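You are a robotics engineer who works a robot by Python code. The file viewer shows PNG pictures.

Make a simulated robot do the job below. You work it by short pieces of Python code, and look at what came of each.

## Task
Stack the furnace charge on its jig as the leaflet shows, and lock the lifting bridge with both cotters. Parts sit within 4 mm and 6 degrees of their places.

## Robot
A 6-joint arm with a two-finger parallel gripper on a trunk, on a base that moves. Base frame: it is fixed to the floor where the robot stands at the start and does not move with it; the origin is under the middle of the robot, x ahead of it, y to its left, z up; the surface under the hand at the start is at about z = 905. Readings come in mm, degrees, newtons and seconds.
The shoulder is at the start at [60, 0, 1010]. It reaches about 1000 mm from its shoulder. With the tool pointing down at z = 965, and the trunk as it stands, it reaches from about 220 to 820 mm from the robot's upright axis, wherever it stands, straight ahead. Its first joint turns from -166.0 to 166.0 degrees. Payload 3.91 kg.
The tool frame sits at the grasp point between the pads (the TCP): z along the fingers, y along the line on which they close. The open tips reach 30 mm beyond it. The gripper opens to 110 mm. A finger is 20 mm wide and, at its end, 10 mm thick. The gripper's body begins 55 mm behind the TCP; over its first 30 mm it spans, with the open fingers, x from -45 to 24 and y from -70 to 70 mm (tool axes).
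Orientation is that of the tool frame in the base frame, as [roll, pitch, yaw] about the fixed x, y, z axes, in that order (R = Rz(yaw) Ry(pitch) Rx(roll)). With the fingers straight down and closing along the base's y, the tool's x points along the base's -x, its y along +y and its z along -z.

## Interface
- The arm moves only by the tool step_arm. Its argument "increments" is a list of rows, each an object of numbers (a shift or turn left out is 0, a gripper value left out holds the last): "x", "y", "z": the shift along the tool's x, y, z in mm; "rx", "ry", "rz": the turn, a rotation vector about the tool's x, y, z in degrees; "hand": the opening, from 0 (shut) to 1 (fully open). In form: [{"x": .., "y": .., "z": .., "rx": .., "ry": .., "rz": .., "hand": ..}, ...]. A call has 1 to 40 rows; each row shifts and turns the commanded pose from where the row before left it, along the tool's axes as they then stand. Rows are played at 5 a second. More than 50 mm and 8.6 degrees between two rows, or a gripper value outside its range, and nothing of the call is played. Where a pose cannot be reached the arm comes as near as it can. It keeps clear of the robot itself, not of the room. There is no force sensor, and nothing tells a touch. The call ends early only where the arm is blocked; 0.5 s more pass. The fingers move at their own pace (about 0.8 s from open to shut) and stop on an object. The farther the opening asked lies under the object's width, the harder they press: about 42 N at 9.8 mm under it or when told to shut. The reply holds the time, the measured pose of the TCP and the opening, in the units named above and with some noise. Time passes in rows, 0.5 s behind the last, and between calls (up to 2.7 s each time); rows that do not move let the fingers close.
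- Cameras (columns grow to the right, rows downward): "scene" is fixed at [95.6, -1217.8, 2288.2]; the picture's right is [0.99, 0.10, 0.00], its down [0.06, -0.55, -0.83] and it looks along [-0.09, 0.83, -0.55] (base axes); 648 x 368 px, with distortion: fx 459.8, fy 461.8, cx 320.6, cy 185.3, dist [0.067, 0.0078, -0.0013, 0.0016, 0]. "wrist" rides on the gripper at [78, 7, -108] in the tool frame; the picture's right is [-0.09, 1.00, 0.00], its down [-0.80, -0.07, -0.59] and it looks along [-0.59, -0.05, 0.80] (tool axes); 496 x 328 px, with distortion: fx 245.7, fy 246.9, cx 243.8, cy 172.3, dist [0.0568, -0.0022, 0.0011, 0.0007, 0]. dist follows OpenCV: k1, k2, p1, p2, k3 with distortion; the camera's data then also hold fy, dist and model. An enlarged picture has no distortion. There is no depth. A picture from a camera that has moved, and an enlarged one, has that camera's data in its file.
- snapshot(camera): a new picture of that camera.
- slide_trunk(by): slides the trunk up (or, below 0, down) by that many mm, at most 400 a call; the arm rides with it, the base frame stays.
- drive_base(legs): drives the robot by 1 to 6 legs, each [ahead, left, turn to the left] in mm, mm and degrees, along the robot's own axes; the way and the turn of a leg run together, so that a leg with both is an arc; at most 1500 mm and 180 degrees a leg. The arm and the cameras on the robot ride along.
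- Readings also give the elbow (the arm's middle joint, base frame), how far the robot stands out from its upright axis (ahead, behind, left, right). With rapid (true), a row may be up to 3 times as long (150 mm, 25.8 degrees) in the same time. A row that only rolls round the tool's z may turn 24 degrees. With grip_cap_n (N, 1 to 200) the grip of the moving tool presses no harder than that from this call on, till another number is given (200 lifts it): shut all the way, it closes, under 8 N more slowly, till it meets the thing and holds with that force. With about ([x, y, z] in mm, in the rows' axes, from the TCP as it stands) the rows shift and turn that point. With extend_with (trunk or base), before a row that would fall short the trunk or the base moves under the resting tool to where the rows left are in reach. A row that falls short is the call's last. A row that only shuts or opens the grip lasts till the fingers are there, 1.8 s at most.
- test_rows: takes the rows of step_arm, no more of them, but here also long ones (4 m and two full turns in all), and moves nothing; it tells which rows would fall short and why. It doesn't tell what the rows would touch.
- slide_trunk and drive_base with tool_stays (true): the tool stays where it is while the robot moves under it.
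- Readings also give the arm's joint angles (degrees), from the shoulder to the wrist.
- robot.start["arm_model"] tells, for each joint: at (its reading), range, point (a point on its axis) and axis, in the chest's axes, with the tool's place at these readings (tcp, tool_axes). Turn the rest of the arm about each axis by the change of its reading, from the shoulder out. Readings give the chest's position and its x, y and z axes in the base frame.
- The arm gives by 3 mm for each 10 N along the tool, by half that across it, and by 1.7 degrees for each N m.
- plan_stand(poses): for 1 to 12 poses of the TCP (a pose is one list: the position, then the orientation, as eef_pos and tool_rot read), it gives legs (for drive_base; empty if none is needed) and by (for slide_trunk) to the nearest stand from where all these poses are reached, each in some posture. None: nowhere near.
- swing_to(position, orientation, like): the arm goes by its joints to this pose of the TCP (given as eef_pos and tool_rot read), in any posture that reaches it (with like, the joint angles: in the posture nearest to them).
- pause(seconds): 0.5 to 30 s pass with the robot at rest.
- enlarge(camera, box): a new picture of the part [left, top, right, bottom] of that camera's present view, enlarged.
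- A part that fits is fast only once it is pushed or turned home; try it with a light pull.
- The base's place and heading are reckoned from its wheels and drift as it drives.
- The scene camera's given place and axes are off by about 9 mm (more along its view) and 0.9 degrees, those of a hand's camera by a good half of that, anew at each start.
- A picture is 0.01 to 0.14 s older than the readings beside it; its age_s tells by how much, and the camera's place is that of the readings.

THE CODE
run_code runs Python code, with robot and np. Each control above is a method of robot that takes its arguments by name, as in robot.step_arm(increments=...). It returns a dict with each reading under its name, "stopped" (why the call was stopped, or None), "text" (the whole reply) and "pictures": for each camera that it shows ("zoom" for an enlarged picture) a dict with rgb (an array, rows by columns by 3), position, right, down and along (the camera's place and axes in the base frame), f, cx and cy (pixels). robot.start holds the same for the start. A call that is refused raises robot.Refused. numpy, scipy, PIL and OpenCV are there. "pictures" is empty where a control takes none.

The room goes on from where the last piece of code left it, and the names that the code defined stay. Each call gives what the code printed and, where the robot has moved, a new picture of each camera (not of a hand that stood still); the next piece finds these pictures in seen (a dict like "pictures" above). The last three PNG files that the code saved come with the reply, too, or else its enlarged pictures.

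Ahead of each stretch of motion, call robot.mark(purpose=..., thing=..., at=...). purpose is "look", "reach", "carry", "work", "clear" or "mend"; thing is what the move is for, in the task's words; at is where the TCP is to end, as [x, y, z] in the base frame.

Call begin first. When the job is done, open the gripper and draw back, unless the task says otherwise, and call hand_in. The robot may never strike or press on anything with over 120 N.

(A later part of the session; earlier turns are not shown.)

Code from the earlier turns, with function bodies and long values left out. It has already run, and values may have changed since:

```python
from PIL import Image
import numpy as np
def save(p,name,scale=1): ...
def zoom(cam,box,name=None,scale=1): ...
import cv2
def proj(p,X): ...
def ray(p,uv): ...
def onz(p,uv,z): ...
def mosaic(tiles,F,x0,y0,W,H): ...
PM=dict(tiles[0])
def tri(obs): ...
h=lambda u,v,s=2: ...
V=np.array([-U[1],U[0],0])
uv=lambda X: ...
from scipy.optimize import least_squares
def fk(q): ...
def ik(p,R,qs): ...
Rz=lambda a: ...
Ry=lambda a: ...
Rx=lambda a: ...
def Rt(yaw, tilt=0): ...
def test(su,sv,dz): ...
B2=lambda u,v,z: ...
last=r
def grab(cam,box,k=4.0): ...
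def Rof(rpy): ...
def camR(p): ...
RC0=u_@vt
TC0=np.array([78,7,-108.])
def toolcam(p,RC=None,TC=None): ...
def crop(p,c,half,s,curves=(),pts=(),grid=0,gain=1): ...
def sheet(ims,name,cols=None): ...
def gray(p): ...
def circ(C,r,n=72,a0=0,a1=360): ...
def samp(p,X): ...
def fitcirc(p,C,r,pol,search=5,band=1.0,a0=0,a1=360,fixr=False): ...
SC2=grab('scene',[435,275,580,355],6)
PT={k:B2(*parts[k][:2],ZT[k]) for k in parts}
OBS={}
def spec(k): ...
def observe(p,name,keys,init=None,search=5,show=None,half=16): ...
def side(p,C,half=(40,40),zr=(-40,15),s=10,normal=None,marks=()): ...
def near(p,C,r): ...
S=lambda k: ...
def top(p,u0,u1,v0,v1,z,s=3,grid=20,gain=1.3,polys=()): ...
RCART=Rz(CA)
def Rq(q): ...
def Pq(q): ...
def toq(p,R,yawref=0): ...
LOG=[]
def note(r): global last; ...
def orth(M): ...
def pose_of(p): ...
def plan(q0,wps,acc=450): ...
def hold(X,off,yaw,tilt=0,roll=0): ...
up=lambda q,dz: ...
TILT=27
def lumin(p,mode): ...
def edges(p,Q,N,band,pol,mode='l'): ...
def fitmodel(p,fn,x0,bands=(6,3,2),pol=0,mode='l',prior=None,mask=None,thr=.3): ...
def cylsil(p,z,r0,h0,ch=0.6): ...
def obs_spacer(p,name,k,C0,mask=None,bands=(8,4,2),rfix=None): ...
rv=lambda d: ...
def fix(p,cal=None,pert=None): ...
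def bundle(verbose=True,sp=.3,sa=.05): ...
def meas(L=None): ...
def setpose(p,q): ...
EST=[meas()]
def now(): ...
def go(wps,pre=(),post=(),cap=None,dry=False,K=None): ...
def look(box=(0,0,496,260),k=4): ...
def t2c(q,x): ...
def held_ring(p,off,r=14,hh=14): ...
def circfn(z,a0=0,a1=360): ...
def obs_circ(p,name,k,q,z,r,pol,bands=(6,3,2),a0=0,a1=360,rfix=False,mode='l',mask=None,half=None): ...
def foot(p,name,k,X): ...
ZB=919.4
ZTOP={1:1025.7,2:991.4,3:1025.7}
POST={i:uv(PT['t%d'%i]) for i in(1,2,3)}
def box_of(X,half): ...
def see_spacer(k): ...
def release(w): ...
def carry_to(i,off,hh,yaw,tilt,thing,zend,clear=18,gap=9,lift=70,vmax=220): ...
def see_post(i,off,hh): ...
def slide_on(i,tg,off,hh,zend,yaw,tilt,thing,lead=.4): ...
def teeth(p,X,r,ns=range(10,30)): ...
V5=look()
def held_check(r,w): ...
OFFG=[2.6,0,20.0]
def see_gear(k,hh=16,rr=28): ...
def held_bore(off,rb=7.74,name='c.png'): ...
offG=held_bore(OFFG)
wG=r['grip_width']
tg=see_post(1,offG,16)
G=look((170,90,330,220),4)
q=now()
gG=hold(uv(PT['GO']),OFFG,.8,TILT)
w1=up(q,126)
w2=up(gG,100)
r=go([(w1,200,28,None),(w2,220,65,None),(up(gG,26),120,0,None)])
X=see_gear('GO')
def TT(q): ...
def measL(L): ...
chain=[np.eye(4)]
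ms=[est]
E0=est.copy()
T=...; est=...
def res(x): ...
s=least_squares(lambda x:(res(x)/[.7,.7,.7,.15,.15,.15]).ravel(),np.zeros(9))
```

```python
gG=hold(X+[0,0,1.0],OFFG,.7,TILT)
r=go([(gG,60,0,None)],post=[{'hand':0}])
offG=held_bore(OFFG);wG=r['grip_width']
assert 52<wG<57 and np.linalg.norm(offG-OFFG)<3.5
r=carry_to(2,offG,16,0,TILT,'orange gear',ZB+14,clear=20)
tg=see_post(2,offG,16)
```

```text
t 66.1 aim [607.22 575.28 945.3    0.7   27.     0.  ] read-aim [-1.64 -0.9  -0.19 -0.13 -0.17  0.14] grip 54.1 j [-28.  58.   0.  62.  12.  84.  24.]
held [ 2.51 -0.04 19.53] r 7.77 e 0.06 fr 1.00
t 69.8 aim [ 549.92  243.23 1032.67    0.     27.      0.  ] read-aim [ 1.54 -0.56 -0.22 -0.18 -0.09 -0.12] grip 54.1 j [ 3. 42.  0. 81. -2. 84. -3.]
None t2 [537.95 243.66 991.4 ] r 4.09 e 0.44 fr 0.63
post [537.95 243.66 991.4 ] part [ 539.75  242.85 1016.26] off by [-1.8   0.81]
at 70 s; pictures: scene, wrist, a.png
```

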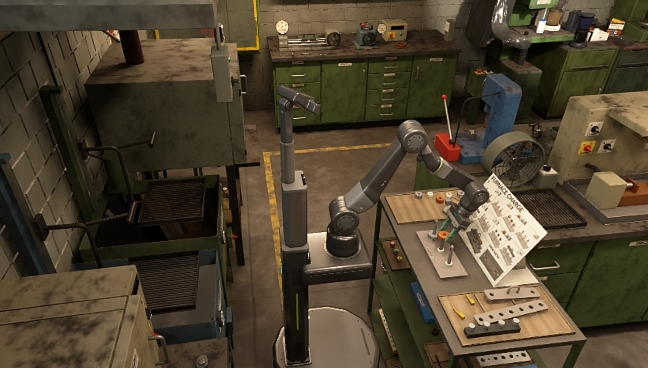

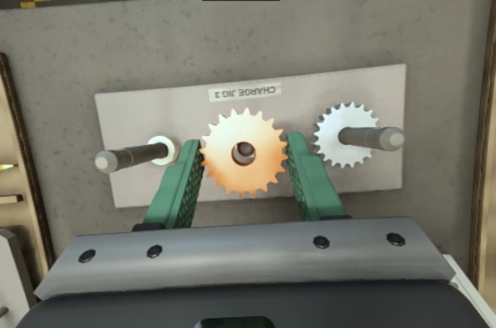

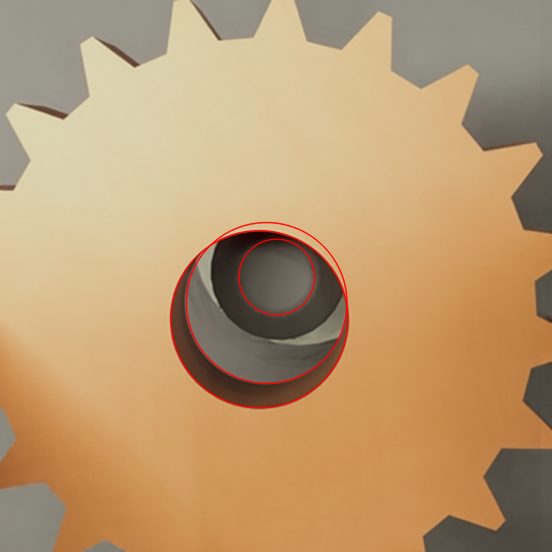

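```python
r=slide_on(2,tg,offG,16,ZB+14,0,TILT,'orange gear')
G=look((170,90,330,220),4);save(G,'b.png',.8)
q=now();held_check(r,wG)
robot.mark(purpose='clear',thing='orange gear',at=list(Pq(up(q,100))))
release(68)
gG=hold(uv(PT['G2']),OFFG,60.3,TILT)
robot.mark(purpose='reach',thing='second grey gear',at=list(Pq(gG)))
w1=up(q,128);w2=np.array([610,470,w1[2],42,TILT,0]);w3=up(gG,85)
r=go([(w1,200,28,None),(w2,220,70,None),(w3,220,45,None),(up(gG,27),120,0,None)])
X=see_gear('G2')
zoom('scene',[400,205,480,270],'c.png',1)
```

```text
t 71.3 aim [549.06 243.7  966.07   0.    27.     0.  ] read-aim [ 0.6  -0.27  0.78  0.05 -0.43  0.35] grip 54.1 j [ 4. 47.  0. 84. -1. 75. -3.]
t 76.4 aim [690.88 524.5  971.32  60.3   27.     0.  ] read-aim [-2.19 -1.18 -0.12 -0.1  -0.08  0.03] grip 68.3 j [-29.  62.   0.  55. -14.  87. -28.]
None G2 [685.95 515.75 927.68] r 7.78 e 0.05 fr 1.00
map [685.2 514.6 927.7] (20, np.float64(15.1), np.float64(0.2))
at 76 s; pictures: scene, wrist, b.png, a.png, c.png
```

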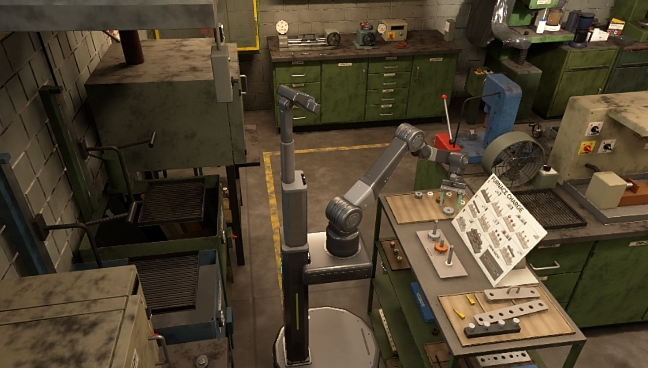

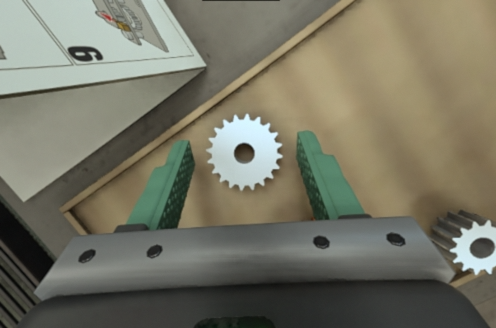

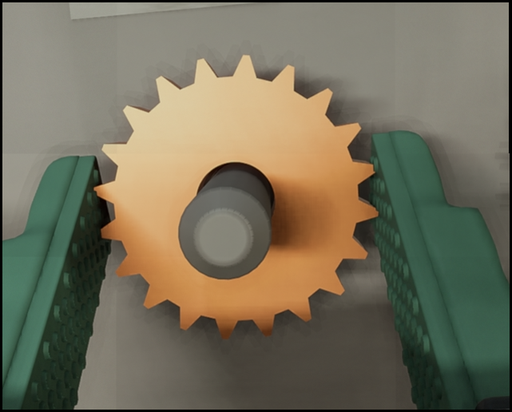

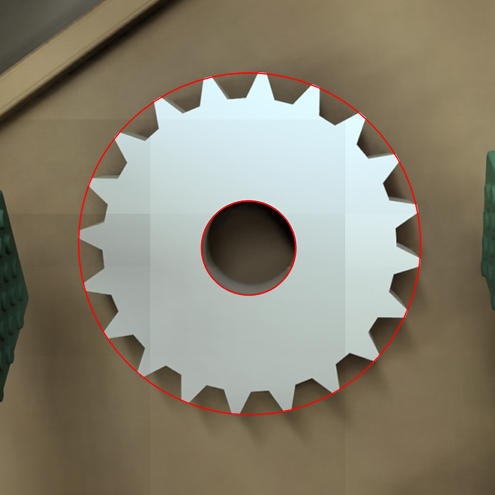

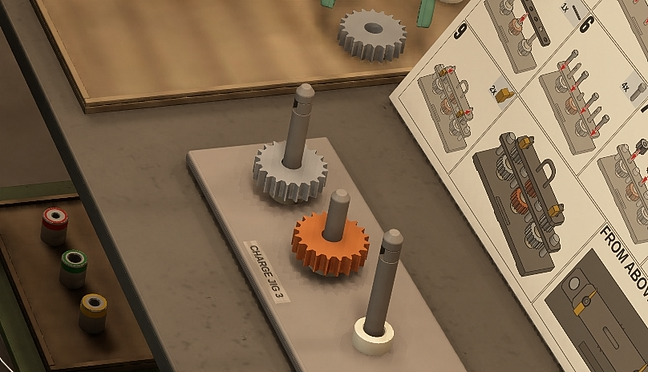

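```python
PM['cam']='scene';c=fix(PM)
ZTAB=905
bl=onz(c,(39,347),ZTAB+1.5);br=onz(c,(286,731),ZTAB+1.5);LF=[uv(bl),uv(br)]
for q_,b in (((285,58),bl),((599,409),br)):
    d=ray(c,q_);t=((b-c['position'])@V)/(d@V);LF.append(uv(c['position']+t*d))
print(LF)
def boxpts(x0,x1,y0,y1,z0,z1,s=8):
    g=[np.linspace(a,b,max(2,int((b-a)/s)+2)) for a,b in((x0,x1),(y0,y1),(z0,z1))]
    return np.stack(np.meshgrid(*g),-1).reshape(-1,3)
BODY=np.vstack([boxpts(-26,26,-72,72,-125,-55,6),boxpts(-46,-24,-35,35,-120,-70),boxpts(-45,45,-45,45,-250,-125,15),boxpts(66,106,-12,28,-138,-98)])
def d_leaf(P):
    u0=(LF[0][0]+LF[1][0])/2;ut=(LF[2][0]+LF[3][0])/2;zt=(LF[2][2]+LF[3][2])/2
    n=np.array([-(zt-906),ut-u0]);n/=np.linalg.norm(n)
    d=np.maximum((P[:,0]-u0)*n[0]+(P[:,2]-906)*n[1],P[:,2]-zt)
    dv=np.maximum(P[:,1]-LF[0][1],LF[1][1]-P[:,1])
    return np.where((d>0)&(dv>0),np.hypot(d,dv),np.maximum(d,dv)).min()
def d_post(P):
    o=[]
    for i in POST:
        dr=np.linalg.norm(P[:,:2]-POST[i][:2],axis=1)-7;dz=P[:,2]-ZTOP[i]
        o.append(np.where((dr>0)&(dz>0),np.hypot(dr,dz),np.maximum(dr,dz)).min())
    return min(o)
def clear_of(qs,w=60,extra=None):
    F_=np.vstack([boxpts(-10,10,s*(w/2)+min(0,s*14),s*(w/2)+max(0,s*14),-55,30,5) for s in(-1,1)])
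    P0=np.vstack([BODY,F_]);dl=[];dp=[]
    qs=np.array(qs);qq=np.concatenate([np.linspace(a,b,4)[:-1] for a,b in zip(qs,qs[1:])]+[qs[-1:]])
    for q in qq:
        P=q[:3]+P0@(RCART.T@Rq(q)).T
        Pe=P if extra is None else np.vstack([P,q[:3]+extra@(RCART.T@Rq(q)).T])
        dl.append(d_leaf(Pe));dp.append(d_post(P))
    return min(dl),min(dp)
_go=go
def go(wps,*a,extra=None,minclear=3,**k):
    rows,qs=plan(now(),wps);w=max([last['grip_width']]+[x[3] for x in wps if x[3] is not None]) if k.pop('wide',False) else last['grip_width']
    dl,dp=clear_of(qs,w,extra);print('clear of leaflet %.0f, posts %.0f'%(dl,dp))
    if min(dl,dp)<minclear and not k.get('dry'): raise RuntimeError('too near')
    return _go(wps,*a,**k)
gG=hold(X+[0,0,.4],OFFG,60.1,TILT)
r=go([(gG,60,0,None)],post=[{'hand':0}])
offG=held_bore(OFFG);wG=r['grip_width']
assert 52<wG<57 and np.linalg.norm(offG-OFFG)<3.5
r=carry_to(3,offG,16,0,TILT,'second grey gear',ZB+14,clear=20)
tg=see_post(3,offG,16)
```

```text
[array([676.2, 448.6, 906.5]), array([677.9,  26.1, 906.5]), array([ 826.9,  448.6, 1166.2]), array([ 828.2,   26.1, 1168.5])]
clear of leaflet 32, posts 198
t 78.4 aim [691.63 525.63 944.72  60.1   27.     0.  ] read-aim [0.34 0.18 1.55 0.1  0.06 0.06] grip 53.7 j [-29.  64.   0.  54. -14.  85. -27.]
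held [ 3.21  0.04 21.25] r 7.68 e 0.06 fr 1.00
clear of leaflet 26, posts 23
t 82.3 aim [ 551.72  158.43 1068.18    0.     27.      0.  ] read-aim [ 2.27 -1.05 -1.53  0.43 -0.16  0.04] grip 53.7 j [ 12.  42.   0.  76.  -6.  89. -11.]
None t3 [ 538.61  158.66 1025.7 ] r 3.60 e 0.35 fr 0.80
post [ 538.61  158.66 1025.7 ] part [ 540.6   157.8  1049.76] off by [-1.99  0.86]
at 82 s; pictures: scene, wrist, a.png
```

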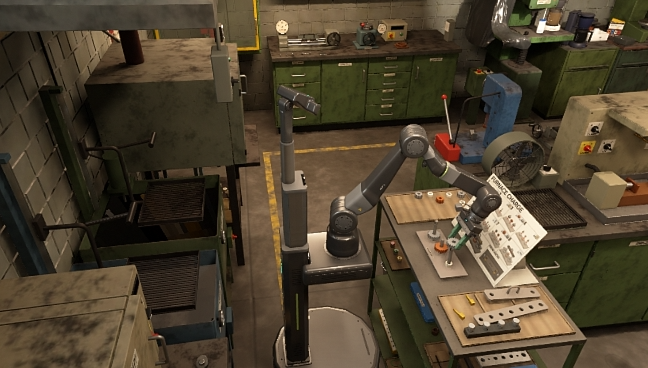

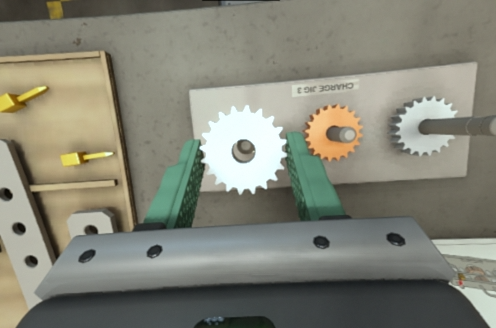

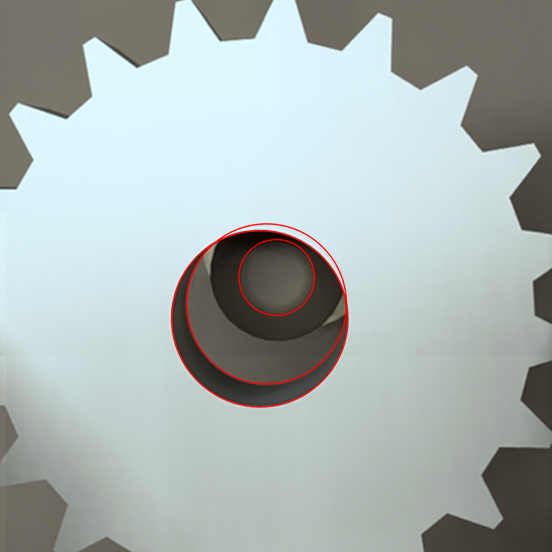

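```python
r=slide_on(3,tg,offG,16,ZB+14,0,TILT,'second grey gear')
G=look((170,90,330,220),4);save(G,'b.png',.8)
V7=look()
q=now();held_check(r,wG)
robot.mark(purpose='clear',thing='second grey gear',at=list(Pq(up(q,100))))
release(68)
OFFV=[0,0,18.5]
gD=hold(uv(PT['D']),OFFV,80,0)
robot.mark(purpose='reach',thing='fourth spacer',at=list(Pq(gD)))
w1=up(q,130);w2=np.array([590,400,w1[2],42,12,0]);w3=up(gD,100);w3[1]-=10
r=go([(w1,200,28,None),(w2,220,70,40),(w3,220,60,None),(up(gD,24),120,0,None)])
X,e,fr=see_spacer('D')
zoom('scene',[400,205,480,270],'c.png',1)
```

```text
clear of leaflet 97, posts 7
t 84.2 aim [551.11 158.62 967.28   0.    27.     0.  ] read-aim [ 0.13 -0.67  2.45  0.02 -0.37  0.1 ] grip 53.7 j [ 12.  49.   0.  80.  -6.  77. -10.]
clear of leaflet 92, posts 8
t 90.1 aim [649.63 665.91 968.15  80.     0.     0.  ] read-aim [-0.05  0.74 -2.05 -0.27  0.11  0.25] grip 39.4 j [-38.  55.   0.  64.   0.  62. -42.]
D seen [650.01 666.44 926.77] map [649.63 665.91 925.65] e 0.14 fr 1.00
at 90 s; pictures: scene, wrist, b.png, a.png, c.png
```

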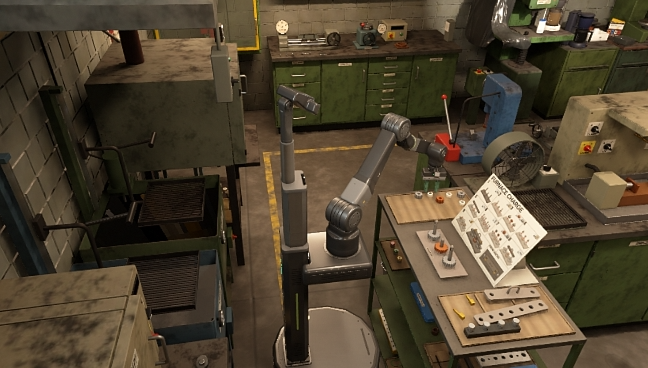

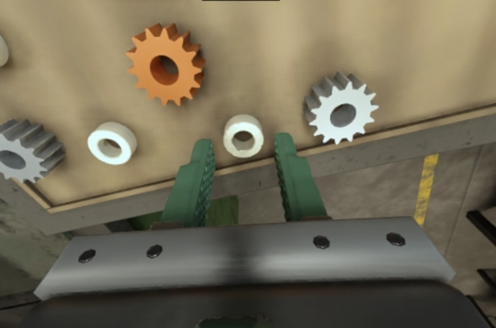

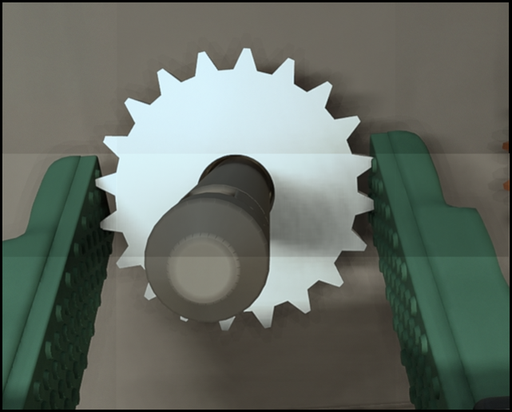

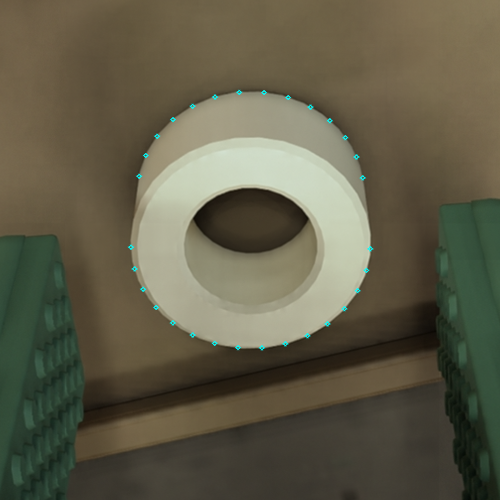

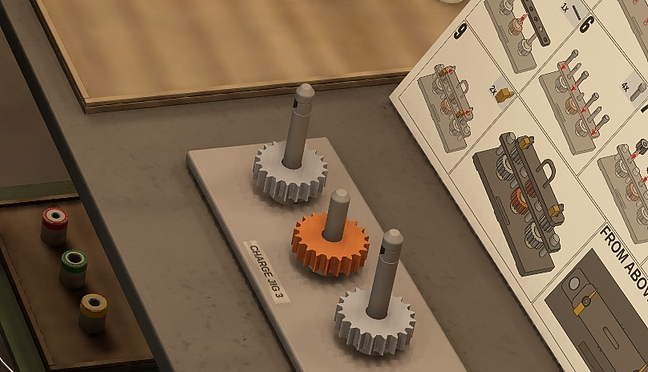

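```python
V8=look();c=fix(V8)
for k in 'DE':
    C,_=obs_spacer(c,None,k,PT[k],bands=(14,6,2));OBS.setdefault('V8',{'p':V8,'uv':{}})['uv'][k]=proj(c,C)
for k in ('P1','PO','P2'):
    C,_=obs_circ(V8,'V8',k,proj(c,PT[k]),PT[k][2],7.7,1,bands=(12,5,2));print(teeth(V8,uv(C),18.3))
print('rim',[uv(onz(c,np.array(q_)*4+[V8['cx']-243.8*4,V8['cy']-172.3*4],916)) for q_ in [(280,158),(200,175)]])
gD=hold([X[0],X[1],X[2]-.3],OFFV,80,0)
r=go([(gD,60,0,None)],post=[{'hand':0}],cap=25)
G=look((190,100,310,210),6);offD,Q=held_ring(G,OFFV)
assert 25<r['grip_width']<28.5 and np.linalg.norm(offD-OFFV)<3
def localize(keys,name='a.png',p=None,apply=True,sp=2.0):
    """keys: name -> (radius, polarity). Corrects the pose estimate from map points"""
    p=p or look();c=fix(p);ims=[];ob={}
    for k,(rr,pol) in keys.items():
        C,r_,e,fr=fitcirc(c,PT[k],rr,pol,3.5,.6)
        C,im=obs_circ(p,None,k,proj(c,C),PT[k][2],rr,pol,bands=(3,2));ims.append(im);ob[k]=proj(c,C)
    def f(x):
        cc=fix(setpose(dict(p),p['q']+x))
        return np.r_[np.concatenate([(proj(cc,PT[k])-q_)/.8 for k,q_ in ob.items()]),x[:3]/sp,x[3:]/.12]
    s=least_squares(f,np.zeros(6))
    with np.printoptions(precision=2): print('pose correction',s.x,'res',s.fun[:-6])
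    if name: sheet(ims,name)
    if apply: EST[0]=p['q']+s.x
    return p,s.x
r=carry_to(1,offD,14,35,0,'fourth spacer',ZB+30,clear=42,gap=38)
V9=look();save(V9,'b.png',.5)
```

```text
None D [650.2 667.  925.7] r 14.10 e 0.09 fr 1.00
None E [743.4 648.4 925.7] r 14.09 e 0.11 fr 1.00
V8 P1 [585.03 661.67 933.65] r 7.83 e 0.06 fr 1.00
(14, np.float64(0.3), np.float64(0.21))
V8 PO [679.49 608.84 933.69] r 7.83 e 0.06 fr 1.00
(14, np.float64(11.8), np.float64(0.24))
V8 P2 [803.52 636.62 933.69] r 7.83 e 0.06 fr 1.00
(14, np.float64(11.6), np.float64(0.16))
rim [array([627.6, 694.4, 916. ]), array([694.4, 693.7, 916. ])]
clear of leaflet 148, posts 241
t 92.0 aim [650.01 666.44 944.97  80.     0.     0.  ] read-aim [ 2.18  0.62 -0.63  0.18  0.26  0.08] grip 26.6 j [-38.  57.   0.  64.  -0.  60. -42.]
held [ 1.63 -0.07 18.14] e 0.14 fr 0.69
clear of leaflet 123, posts 41
t 95.5 aim [ 539.75  329.19 1095.84   35.      0.      0.  ] read-aim [-0.18 -0.01  0.18  0.04  0.19 -0.06] grip 26.5 j [ -8.  22.   0.  96.  -0.  62. -27.]
at 96 s; pictures: scene, wrist, b.png
```

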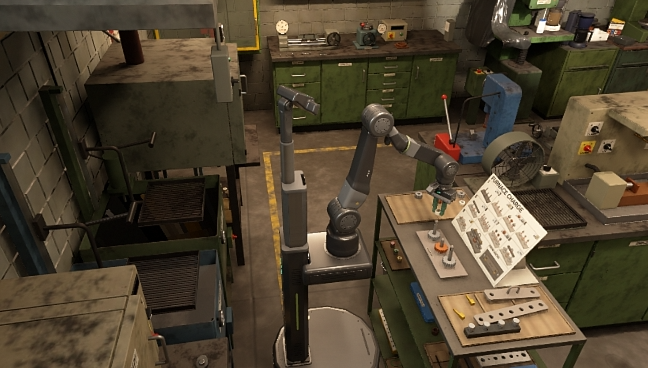

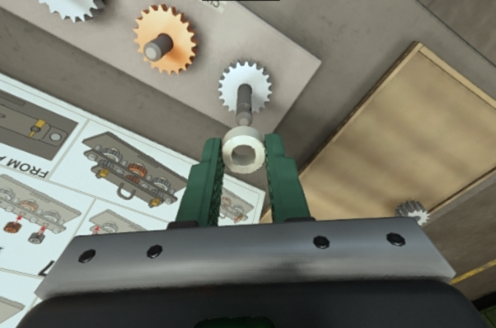

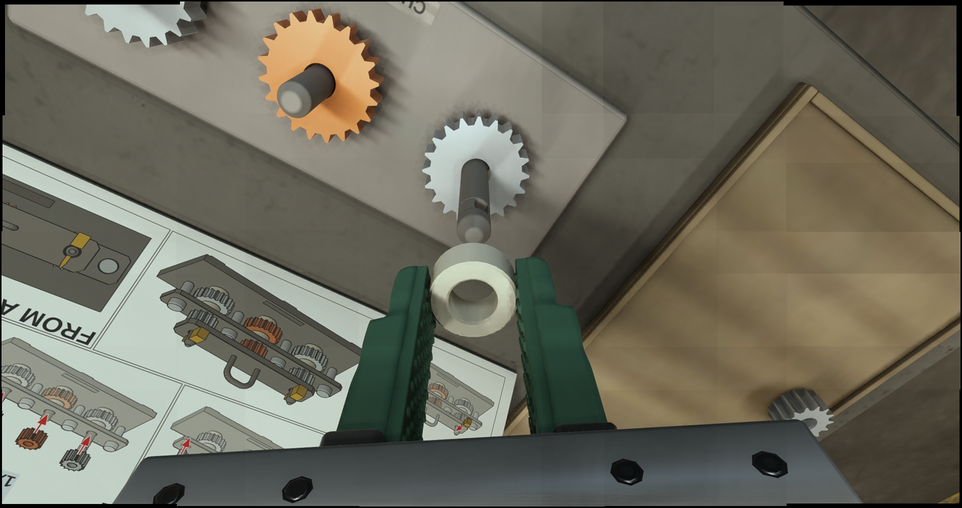

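```python
p,dx=localize({'t1':(3.7,-1),'t2':(4.1,-1)},p=V9)
print(t2c(now(),offD),POST[1])
```

```text
None t1 [ 540.04  329.32 1025.73] r 3.74 e 0.24 fr 0.63
None t2 [540.4  244.09 991.38] r 4.22 e 0.11 fr 0.98
pose correction [-1.38 -1.   -0.49 -0.01  0.01  0.  ] res [-0.03  0.01  0.02 -0.07]
[ 536.9  327.2 1077.3] [ 538.5  328.2 1025.7]
at 96 s; pictures: a.png
```

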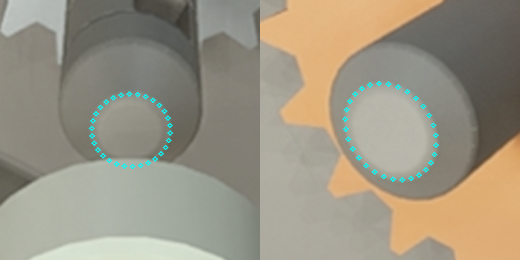

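```python
def slide_on(i,tg,off,hh,zend,yaw,tilt,thing,lead=.4):
    P=lambda z:hold([tg[0],tg[1],z+hh],off,yaw,tilt)
    robot.mark(purpose='carry',thing=thing,at=list(Pq(P(zend))))
    w=[(P(ZTOP[i]+6),100,3,None),(P(ZTOP[i]-8),45,3,None)]
    if ZTOP[i]-8>zend+16: w.append((P(zend+8),110,3,None))
    w.append((P(zend+lead),35,0,None))
    return go(w)
r=slide_on(1,POST[1],offD,14,ZB+30,35,0,'fourth spacer')
G=look((170,80,330,220),4);save(G,'b.png',.8)
q=now();held_check(r,26.5)
robot.mark(purpose='clear',thing='fourth spacer',at=list(Pq(up(q,85))))
release(40)
gE=hold(uv(PT['E'])+[.7,.5,0],OFFV,30,0)
robot.mark(purpose='reach',thing='fifth spacer',at=list(Pq(gE)))
w1=up(q,112);w2=np.array([640,510,w1[2]-5,32,0,0]);w3=up(gE,80)
r=go([(w1,200,28,None),(w2,220,70,None),(w3,220,45,None),(up(gE,24),120,0,None)])
X,e,fr=see_spacer('E')
zoom('scene',[400,205,480,270],'c.png',1)
```

```text
clear of leaflet 121, posts 6
t 97.4 aim [539.75 329.19 981.94  35.     0.     0.  ] read-aim [-0.24  1.81  2.24 -0.08 -0.23 -0.07] grip 26.5 j [ -8.  34.   0. 102.  -0.  44. -27.]
clear of leaflet 83, posts 12
t 102.8 aim [742.75 647.58 968.19  30.     0.     0.  ] read-aim [ 0.81  1.89 -0.96 -0.08 -0.11  0.11] grip 40.7 j [-32.  64.   0.  45.   0.  72.   2.]
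E seen [742.13 646.2  926.29] map [742.05 647.08 925.69] e 0.14 fr 1.00
at 103 s; pictures: scene, wrist, b.png, a.png, c.png
```

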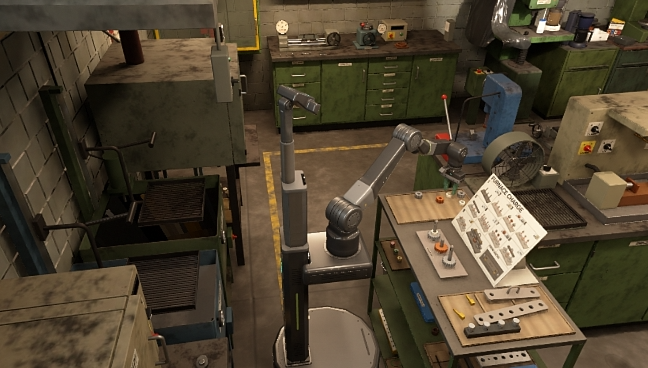

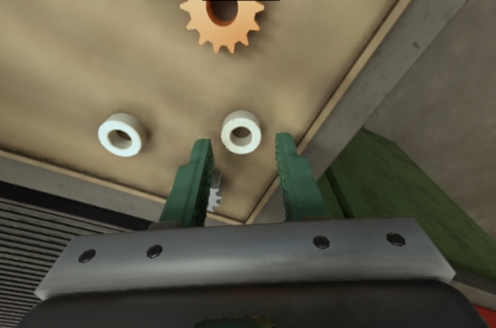

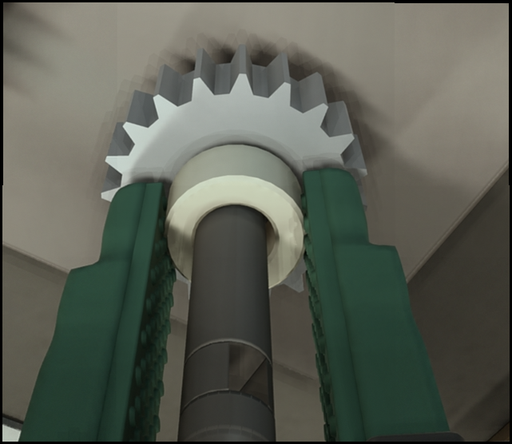

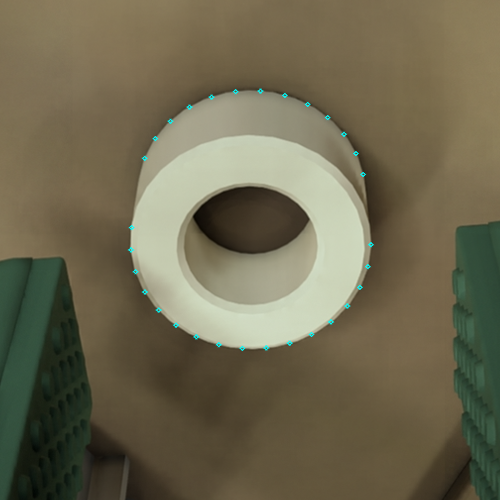

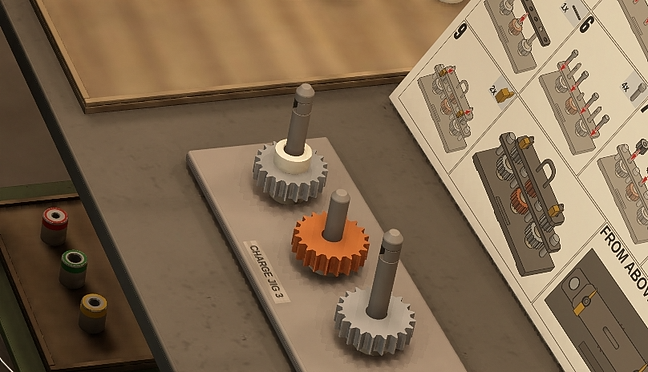

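```python
gE=hold([X[0],X[1],X[2]-.3],OFFV,30,0)
r=go([(gE,60,0,None)],post=[{'hand':0}])
G=look((190,100,310,210),6);offD,Q=held_ring(G,OFFV)
assert 25<r['grip_width']<28.5 and np.linalg.norm(offD-OFFV)<3
r=carry_to(2,offD,14,10,0,'fifth spacer',ZB+30,clear=20,gap=39)
p,dx=localize({'t1':(3.7,-1),'t2':(4.1,-1),'t3':(3.7,-1)})
print(t2c(now(),offD),POST[2])
```

```text
clear of leaflet 122, posts 274
t 105.0 aim [742.13 646.2  944.49  30.     0.     0.  ] read-aim [ 0.19  0.15  1.26 -0.02  0.29 -0.01] grip 26.4 j [-32.  65.   0.  46.   0.  69.   2.]
held [-1.63 -0.07 18.92] e 0.15 fr 0.69
clear of leaflet 61, posts 24
t 108.9 aim [ 537.2   242.97 1063.32   10.      0.      0.  ] read-aim [ 2.97 -0.69 -0.4   0.2  -0.2   0.04] grip 26.4 j [  4.  26.   0.  96.   0.  57. -14.]
None t1 [ 537.59  329.29 1025.73] r 3.76 e 0.33 fr 0.63
None t2 [537.36 243.8  991.38] r 3.99 e 0.40 fr 0.71
None t3 [ 537.91  158.49 1025.72] r 3.78 e 0.27 fr 0.88
pose correction [ 1.62 -0.44 -0.89  0.09 -0.05 -0.05] res [ 0.27 -0.69 -0.54  0.96  0.17 -0.13]
[ 542.3  242.3 1043.3] [538.8 243.2 991.4]
at 109 s; pictures: scene, wrist, a.png
```

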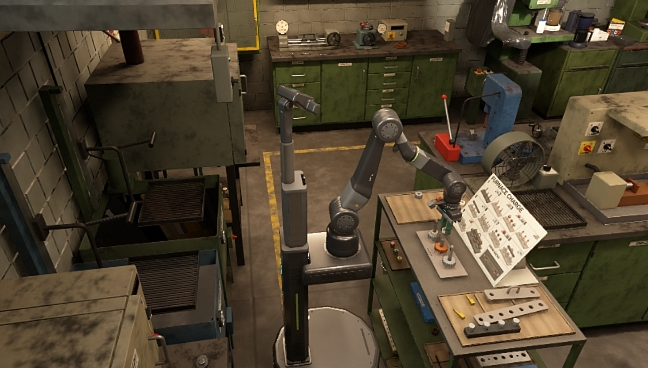

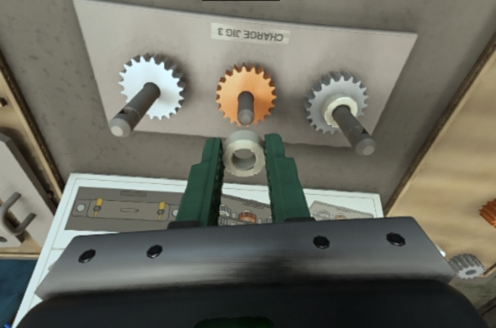

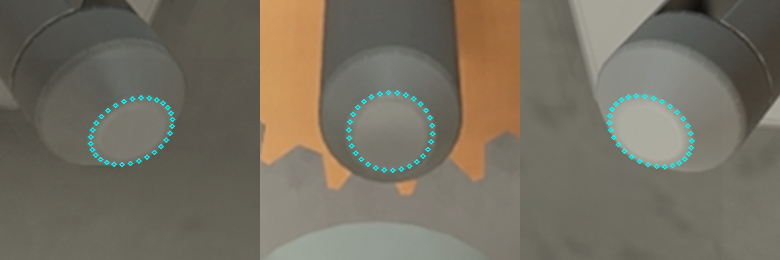

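```python
V10=p
L1=look((60,165,200,235),6)
Image.fromarray(L1['rgb'][::-1,::-1]).save('d.png')
r=slide_on(2,POST[2]+[.3,0,0],offD,14,ZB+30,10,0,'fifth spacer')
q=now();held_check(r,26.5)
robot.mark(purpose='clear',thing='fifth spacer',at=list(Pq(up(q,85))))
release(40)
gF=hold(uv(PT['F']),OFFV,20,0)
robot.mark(purpose='reach',thing='sixth spacer',at=list(Pq(gF)))
w1=up(q,114);w2=np.array([610,470,w1[2]+4,17,0,0]);w3=up(gF,85);w3[0]-=15
r=go([(w1,200,28,None),(w2,220,90,None),(w3,220,50,None),(up(gF,24),120,0,None)])
X,e,fr=see_spacer('F')
zoom('scene',[400,205,480,270],'c.png',1)
```

```text
clear of leaflet 132, posts 6
t 110.6 aim [537.5  242.97 982.72  10.     0.     0.  ] read-aim [-0.7   0.21  1.26 -0.37 -0.46 -0.06] grip 26.4 j [  4.  34.   0. 101.  -0.  44. -14.]
clear of leaflet 40, posts 13
t 116.1 aim [779.8  571.81 968.16  20.     0.     0.  ] read-aim [-3.06  0.89 -0.97  0.08  0.33  0.08] grip 40.5 j [-25.  64.   0.  44.   0.  72.   5.]
F seen [781.71 571.44 926.31] map [779.8  571.81 925.66] e 0.15 fr 1.00
at 116 s; pictures: scene, wrist, d.png, a.png, c.png
```

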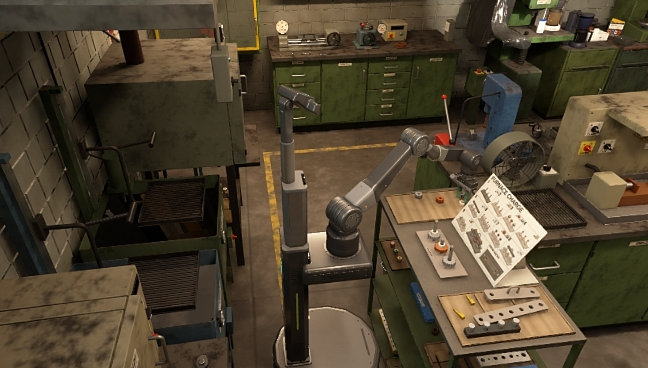

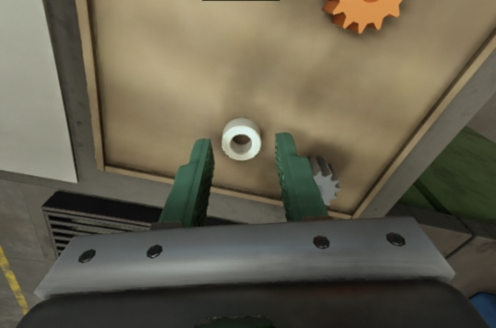

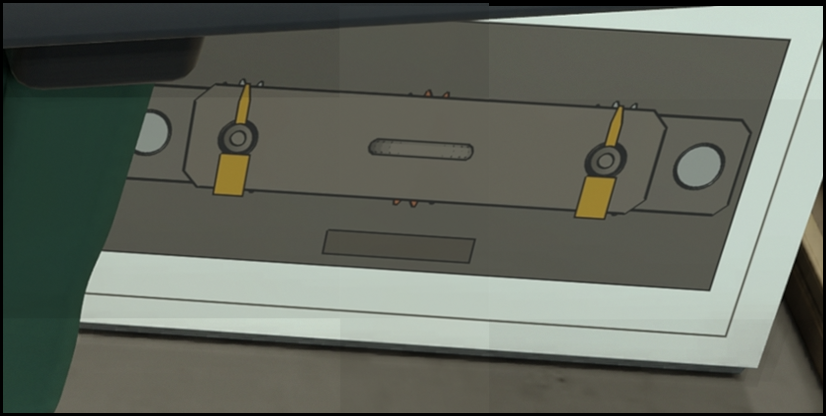

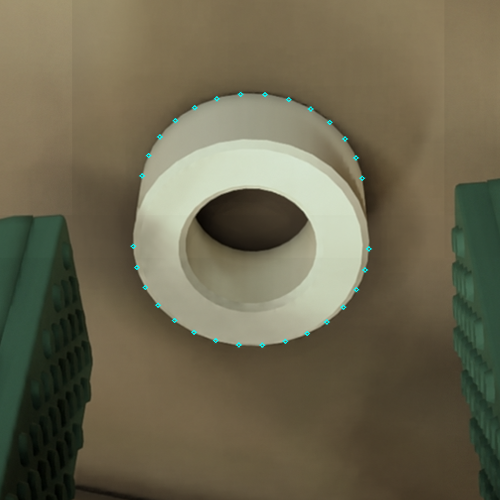

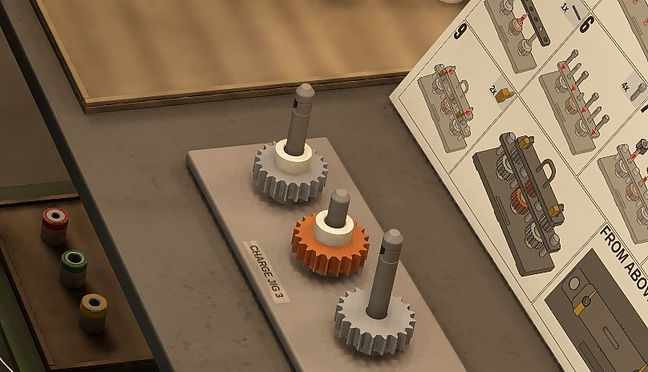

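```python
gF=hold([X[0],X[1],X[2]-.3],OFFV,20,0)
r=go([(gF,60,0,None)],post=[{'hand':0}])
G=look((190,100,310,210),6);offD,Q=held_ring(G,OFFV)
assert 25<r['grip_width']<28.5 and np.linalg.norm(offD-OFFV)<3.5
hov=hold(POST[3]+[0,0,14+39],offD,-5,0);q=now()
robot.mark(purpose='carry',thing='sixth spacer',at=list(Pq(up(hov,-115))))
r=go([(up(q,70),220,55,None),(np.array([590,470,hov[2]-12,12,0,0]),220,100,None),(hov+[0,45,6,0,0,0],220,40,None),(hov,150,0,None)],minclear=15)
p,dx=localize({'t2':(4.1,-1),'t3':(3.7,-1)});V11=p
print(t2c(now(),offD),POST[3])
```

```text
clear of leaflet 46, posts 239
t 118.2 aim [781.71 571.44 944.51  20.     0.     0.  ] read-aim [-0.58  0.55  0.16  0.09  0.01  0.05] grip 26.6 j [-25.  66.   0.  44.   0.  70.   5.]
held [ 0.76 -0.08 18.67] e 0.12 fr 0.68
clear of leaflet 34, posts 40
t 122.5 aim [ 539.97  158.49 1097.39   -5.      0.      0.  ] read-aim [-2.38 -0.02 -1.51  0.02  0.04  0.13] grip 26.6 j [ 15.  26.   0.  90.   0.  64. -10.]
None t2 [540.07 243.4  991.38] r 4.01 e 0.49 fr 0.72
None t3 [ 540.2   158.08 1025.72] r 3.32 e 0.47 fr 0.56
pose correction [-0.5   0.32 -1.14  0.07  0.03 -0.05] res [-0.3  -0.6   0.28  0.5 ]
[ 537.3  158.8 1076.7] [ 539.2  158.5 1025.7]
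at 123 s; pictures: scene, wrist, a.png
```

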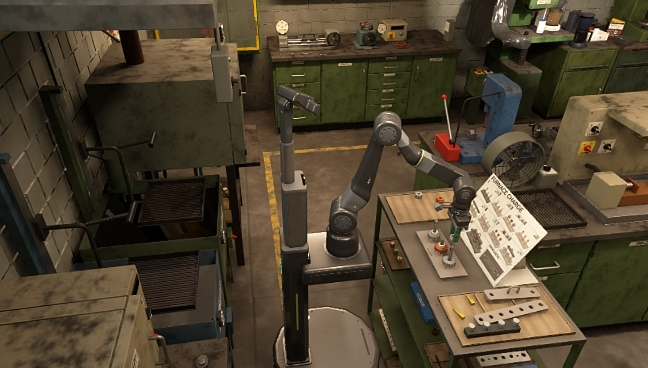

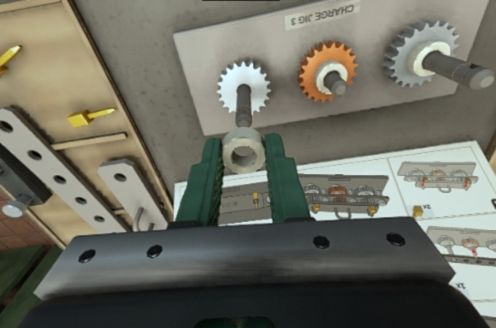

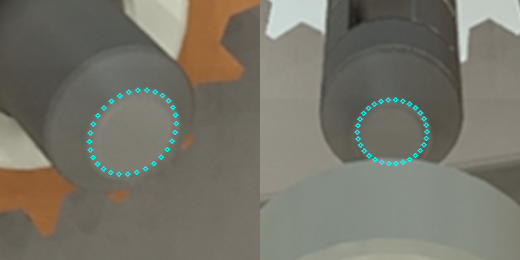

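```python
sheet([top(fix(SC2),400,860,-240,30,928,3,20,1.2)],'a.png')
sheet([top(fix(V11),400,860,-240,30,928,3,20,1.2)],'b.png')
```

```text
at 123 s; pictures: a.png, b.png
```

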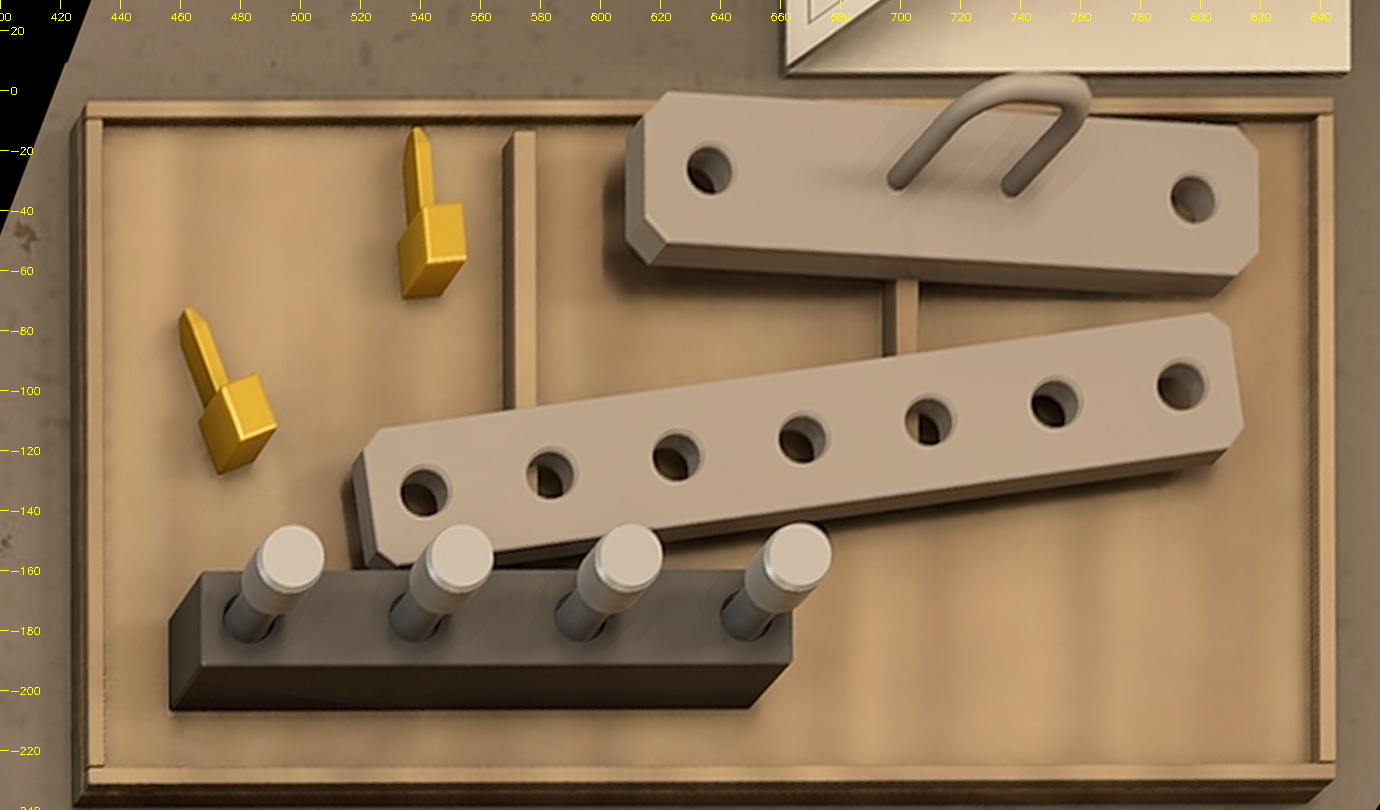

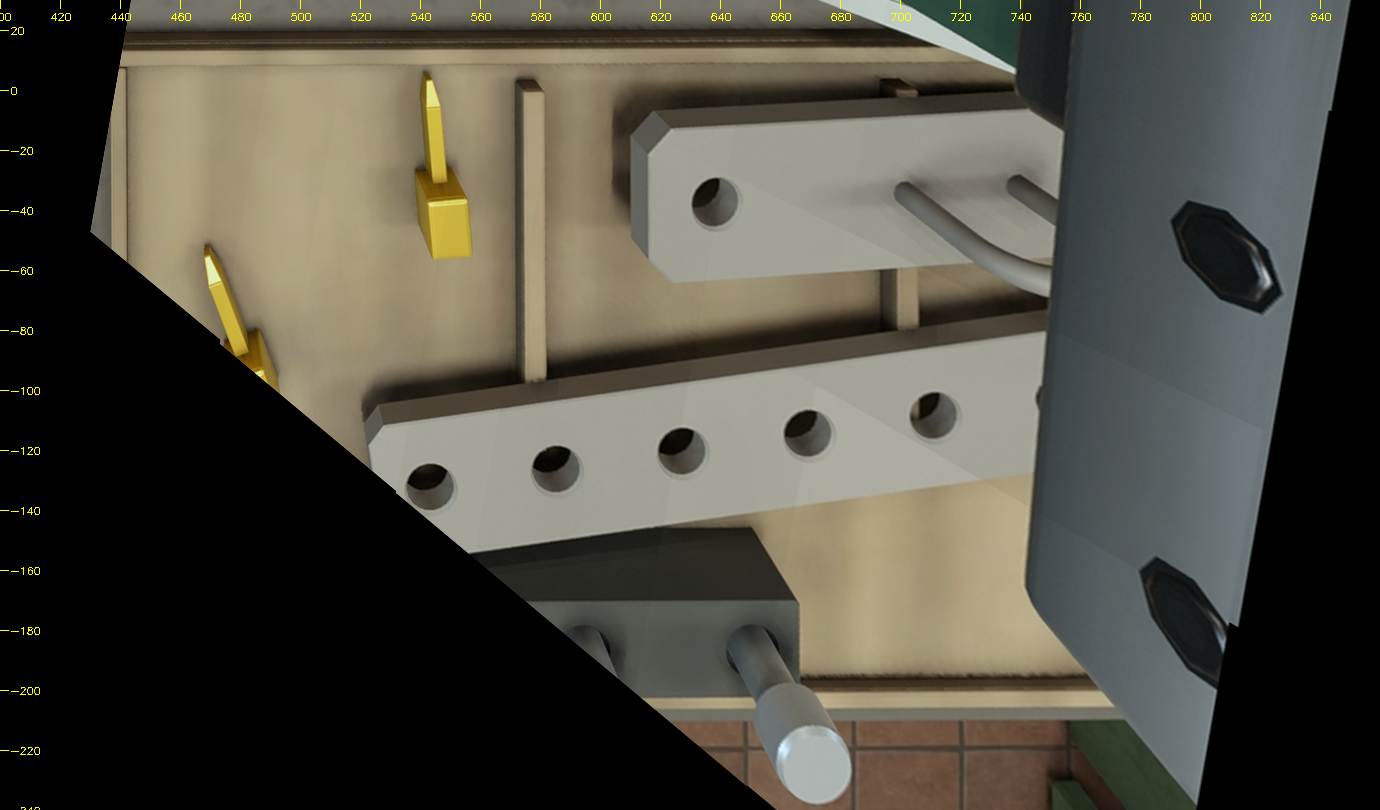

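```python
for j in range(7): PT['h%d'%(j+1)]=B2(668.3+42.5*(j-3)*np.cos(np.radians(8.2)),-115+42.5*(j-3)*np.sin(np.radians(8.2)),926.5)
PT['b1']=B2(635,-33,932.5);PT['b2']=B2(804,-29,922)
for j in range(4): PT['p%d'%(j+1)]=B2(481+55.3*j,-181,958)
ims=[]
def add(p,n,k,r,pol,search=4):
    c=fix(p);C,r_,e,fr=fitcirc(c,PT[k],r,pol,search,.7)
    ims.append(obs_circ(p,n,k,proj(c,C),PT[k][2],r,pol,bands=(3,2) if p['cam']=='wrist' else (1.5,1))[1])
for k in ['h%d'%j for j in range(1,8)]+['b1','b2']: add(SC2,'scene2',k,7.7,1)
for k in ['p1','p2','p3','p4']: add(SC2,'scene2',k,9.5,-1,7)
for k in ['h1','h2','h3','h4','h5','b1']: add(V11,'V11',k,7.7,1)
add(V11,'V11','p4',9.5,-1,9)
add(V11,'V11','t2',4.1,-1);add(V11,'V11','t3',3.7,-1)
for k in ['h1','h2','h3','b1']: add(V5,'V5',k,7.7,1)
add(V5,'V5','t2',4.1,-1)
ims=[cv2.resize(i,(170,170)) for i in ims];sheet(ims,'a.png',9)
```

```text
scene2 h1 [ 542.1  -133.06  926.5 ] r 7.91 e 0.14 fr 0.97
scene2 h2 [ 584.14 -127.14  926.5 ] r 7.90 e 0.14 fr 1.00
scene2 h3 [ 626.27 -121.21  926.5 ] r 7.89 e 0.12 fr 1.00
scene2 h4 [ 668.37 -115.25  926.5 ] r 7.90 e 0.12 fr 0.99
scene2 h5 [ 710.4  -109.34  926.5 ] r 7.88 e 0.14 fr 1.00
scene2 h6 [ 752.57 -103.43  926.5 ] r 7.90 e 0.14 fr 0.98
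scene2 h7 [794.66 -97.52 926.5 ] r 7.92 e 0.13 fr 0.98
scene2 b1 [633.48 -30.65 932.5 ] r 7.93 e 0.50 fr 0.74
scene2 b2 [801.97 -31.37 922.  ] r 7.74 e 0.85 fr 0.83
scene2 p1 [ 481.38 -177.77  958.  ] r 9.81 e 0.30 fr 0.94
scene2 p2 [ 536.54 -177.66  958.  ] r 9.89 e 0.24 fr 0.97
scene2 p3 [ 591.68 -177.43  958.  ] r 9.90 e 0.23 fr 0.92
scene2 p4 [ 646.6 -177.3  958. ] r 9.89 e 0.21 fr 0.84
V11 h1 [ 543.7  -133.77  926.5 ] r 7.86 e 0.13 fr 1.00
V11 h2 [ 585.87 -127.77  926.5 ] r 7.84 e 0.15 fr 0.99
V11 h3 [ 628.05 -121.79  926.5 ] r 7.83 e 0.11 fr 1.00
V11 h4 [ 670.24 -115.82  926.5 ] r 7.83 e 0.13 fr 1.00
V11 h5 [ 712.36 -109.83  926.5 ] r 7.82 e 0.14 fr 0.98
V11 b1 [635.17 -33.89 932.5 ] r 7.74 e 0.51 fr 0.92
V11 p4 [ 648.86 -183.45  958.  ] r 10.16 e 0.09 fr 0.62
V11 t2 [540.4  243.51 991.38] r 4.25 e 0.32 fr 0.76
V11 t3 [ 540.2   158.08 1025.72] r 3.32 e 0.48 fr 0.54
numpy/_core/fromnumeric.py:3860: RuntimeWarning: Mean of empty slice.
  return _methods._mean(a, axis=axis, dtype=dtype,
numpy/_core/_methods.py:144: RuntimeWarning: invalid value encountered in scalar divide
  ret = ret.dtype.type(ret / rcount)
V5 h1 [ 540.5  -131.67  926.5 ] r 7.70 e nan fr 0.00
V5 h2 [ 584.15 -129.73  926.5 ] r 7.92 e 0.08 fr 0.67
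V5 h3 [ 626.41 -123.81  926.5 ] r 7.87 e 0.08 fr 1.00
V5 b1 [633.69 -35.76 932.5 ] r 8.06 e 0.26 fr 0.52
V5 t2 [539.45 242.47 991.38] r 4.24 e 0.10 fr 0.99
at 123 s; pictures: a.png
```

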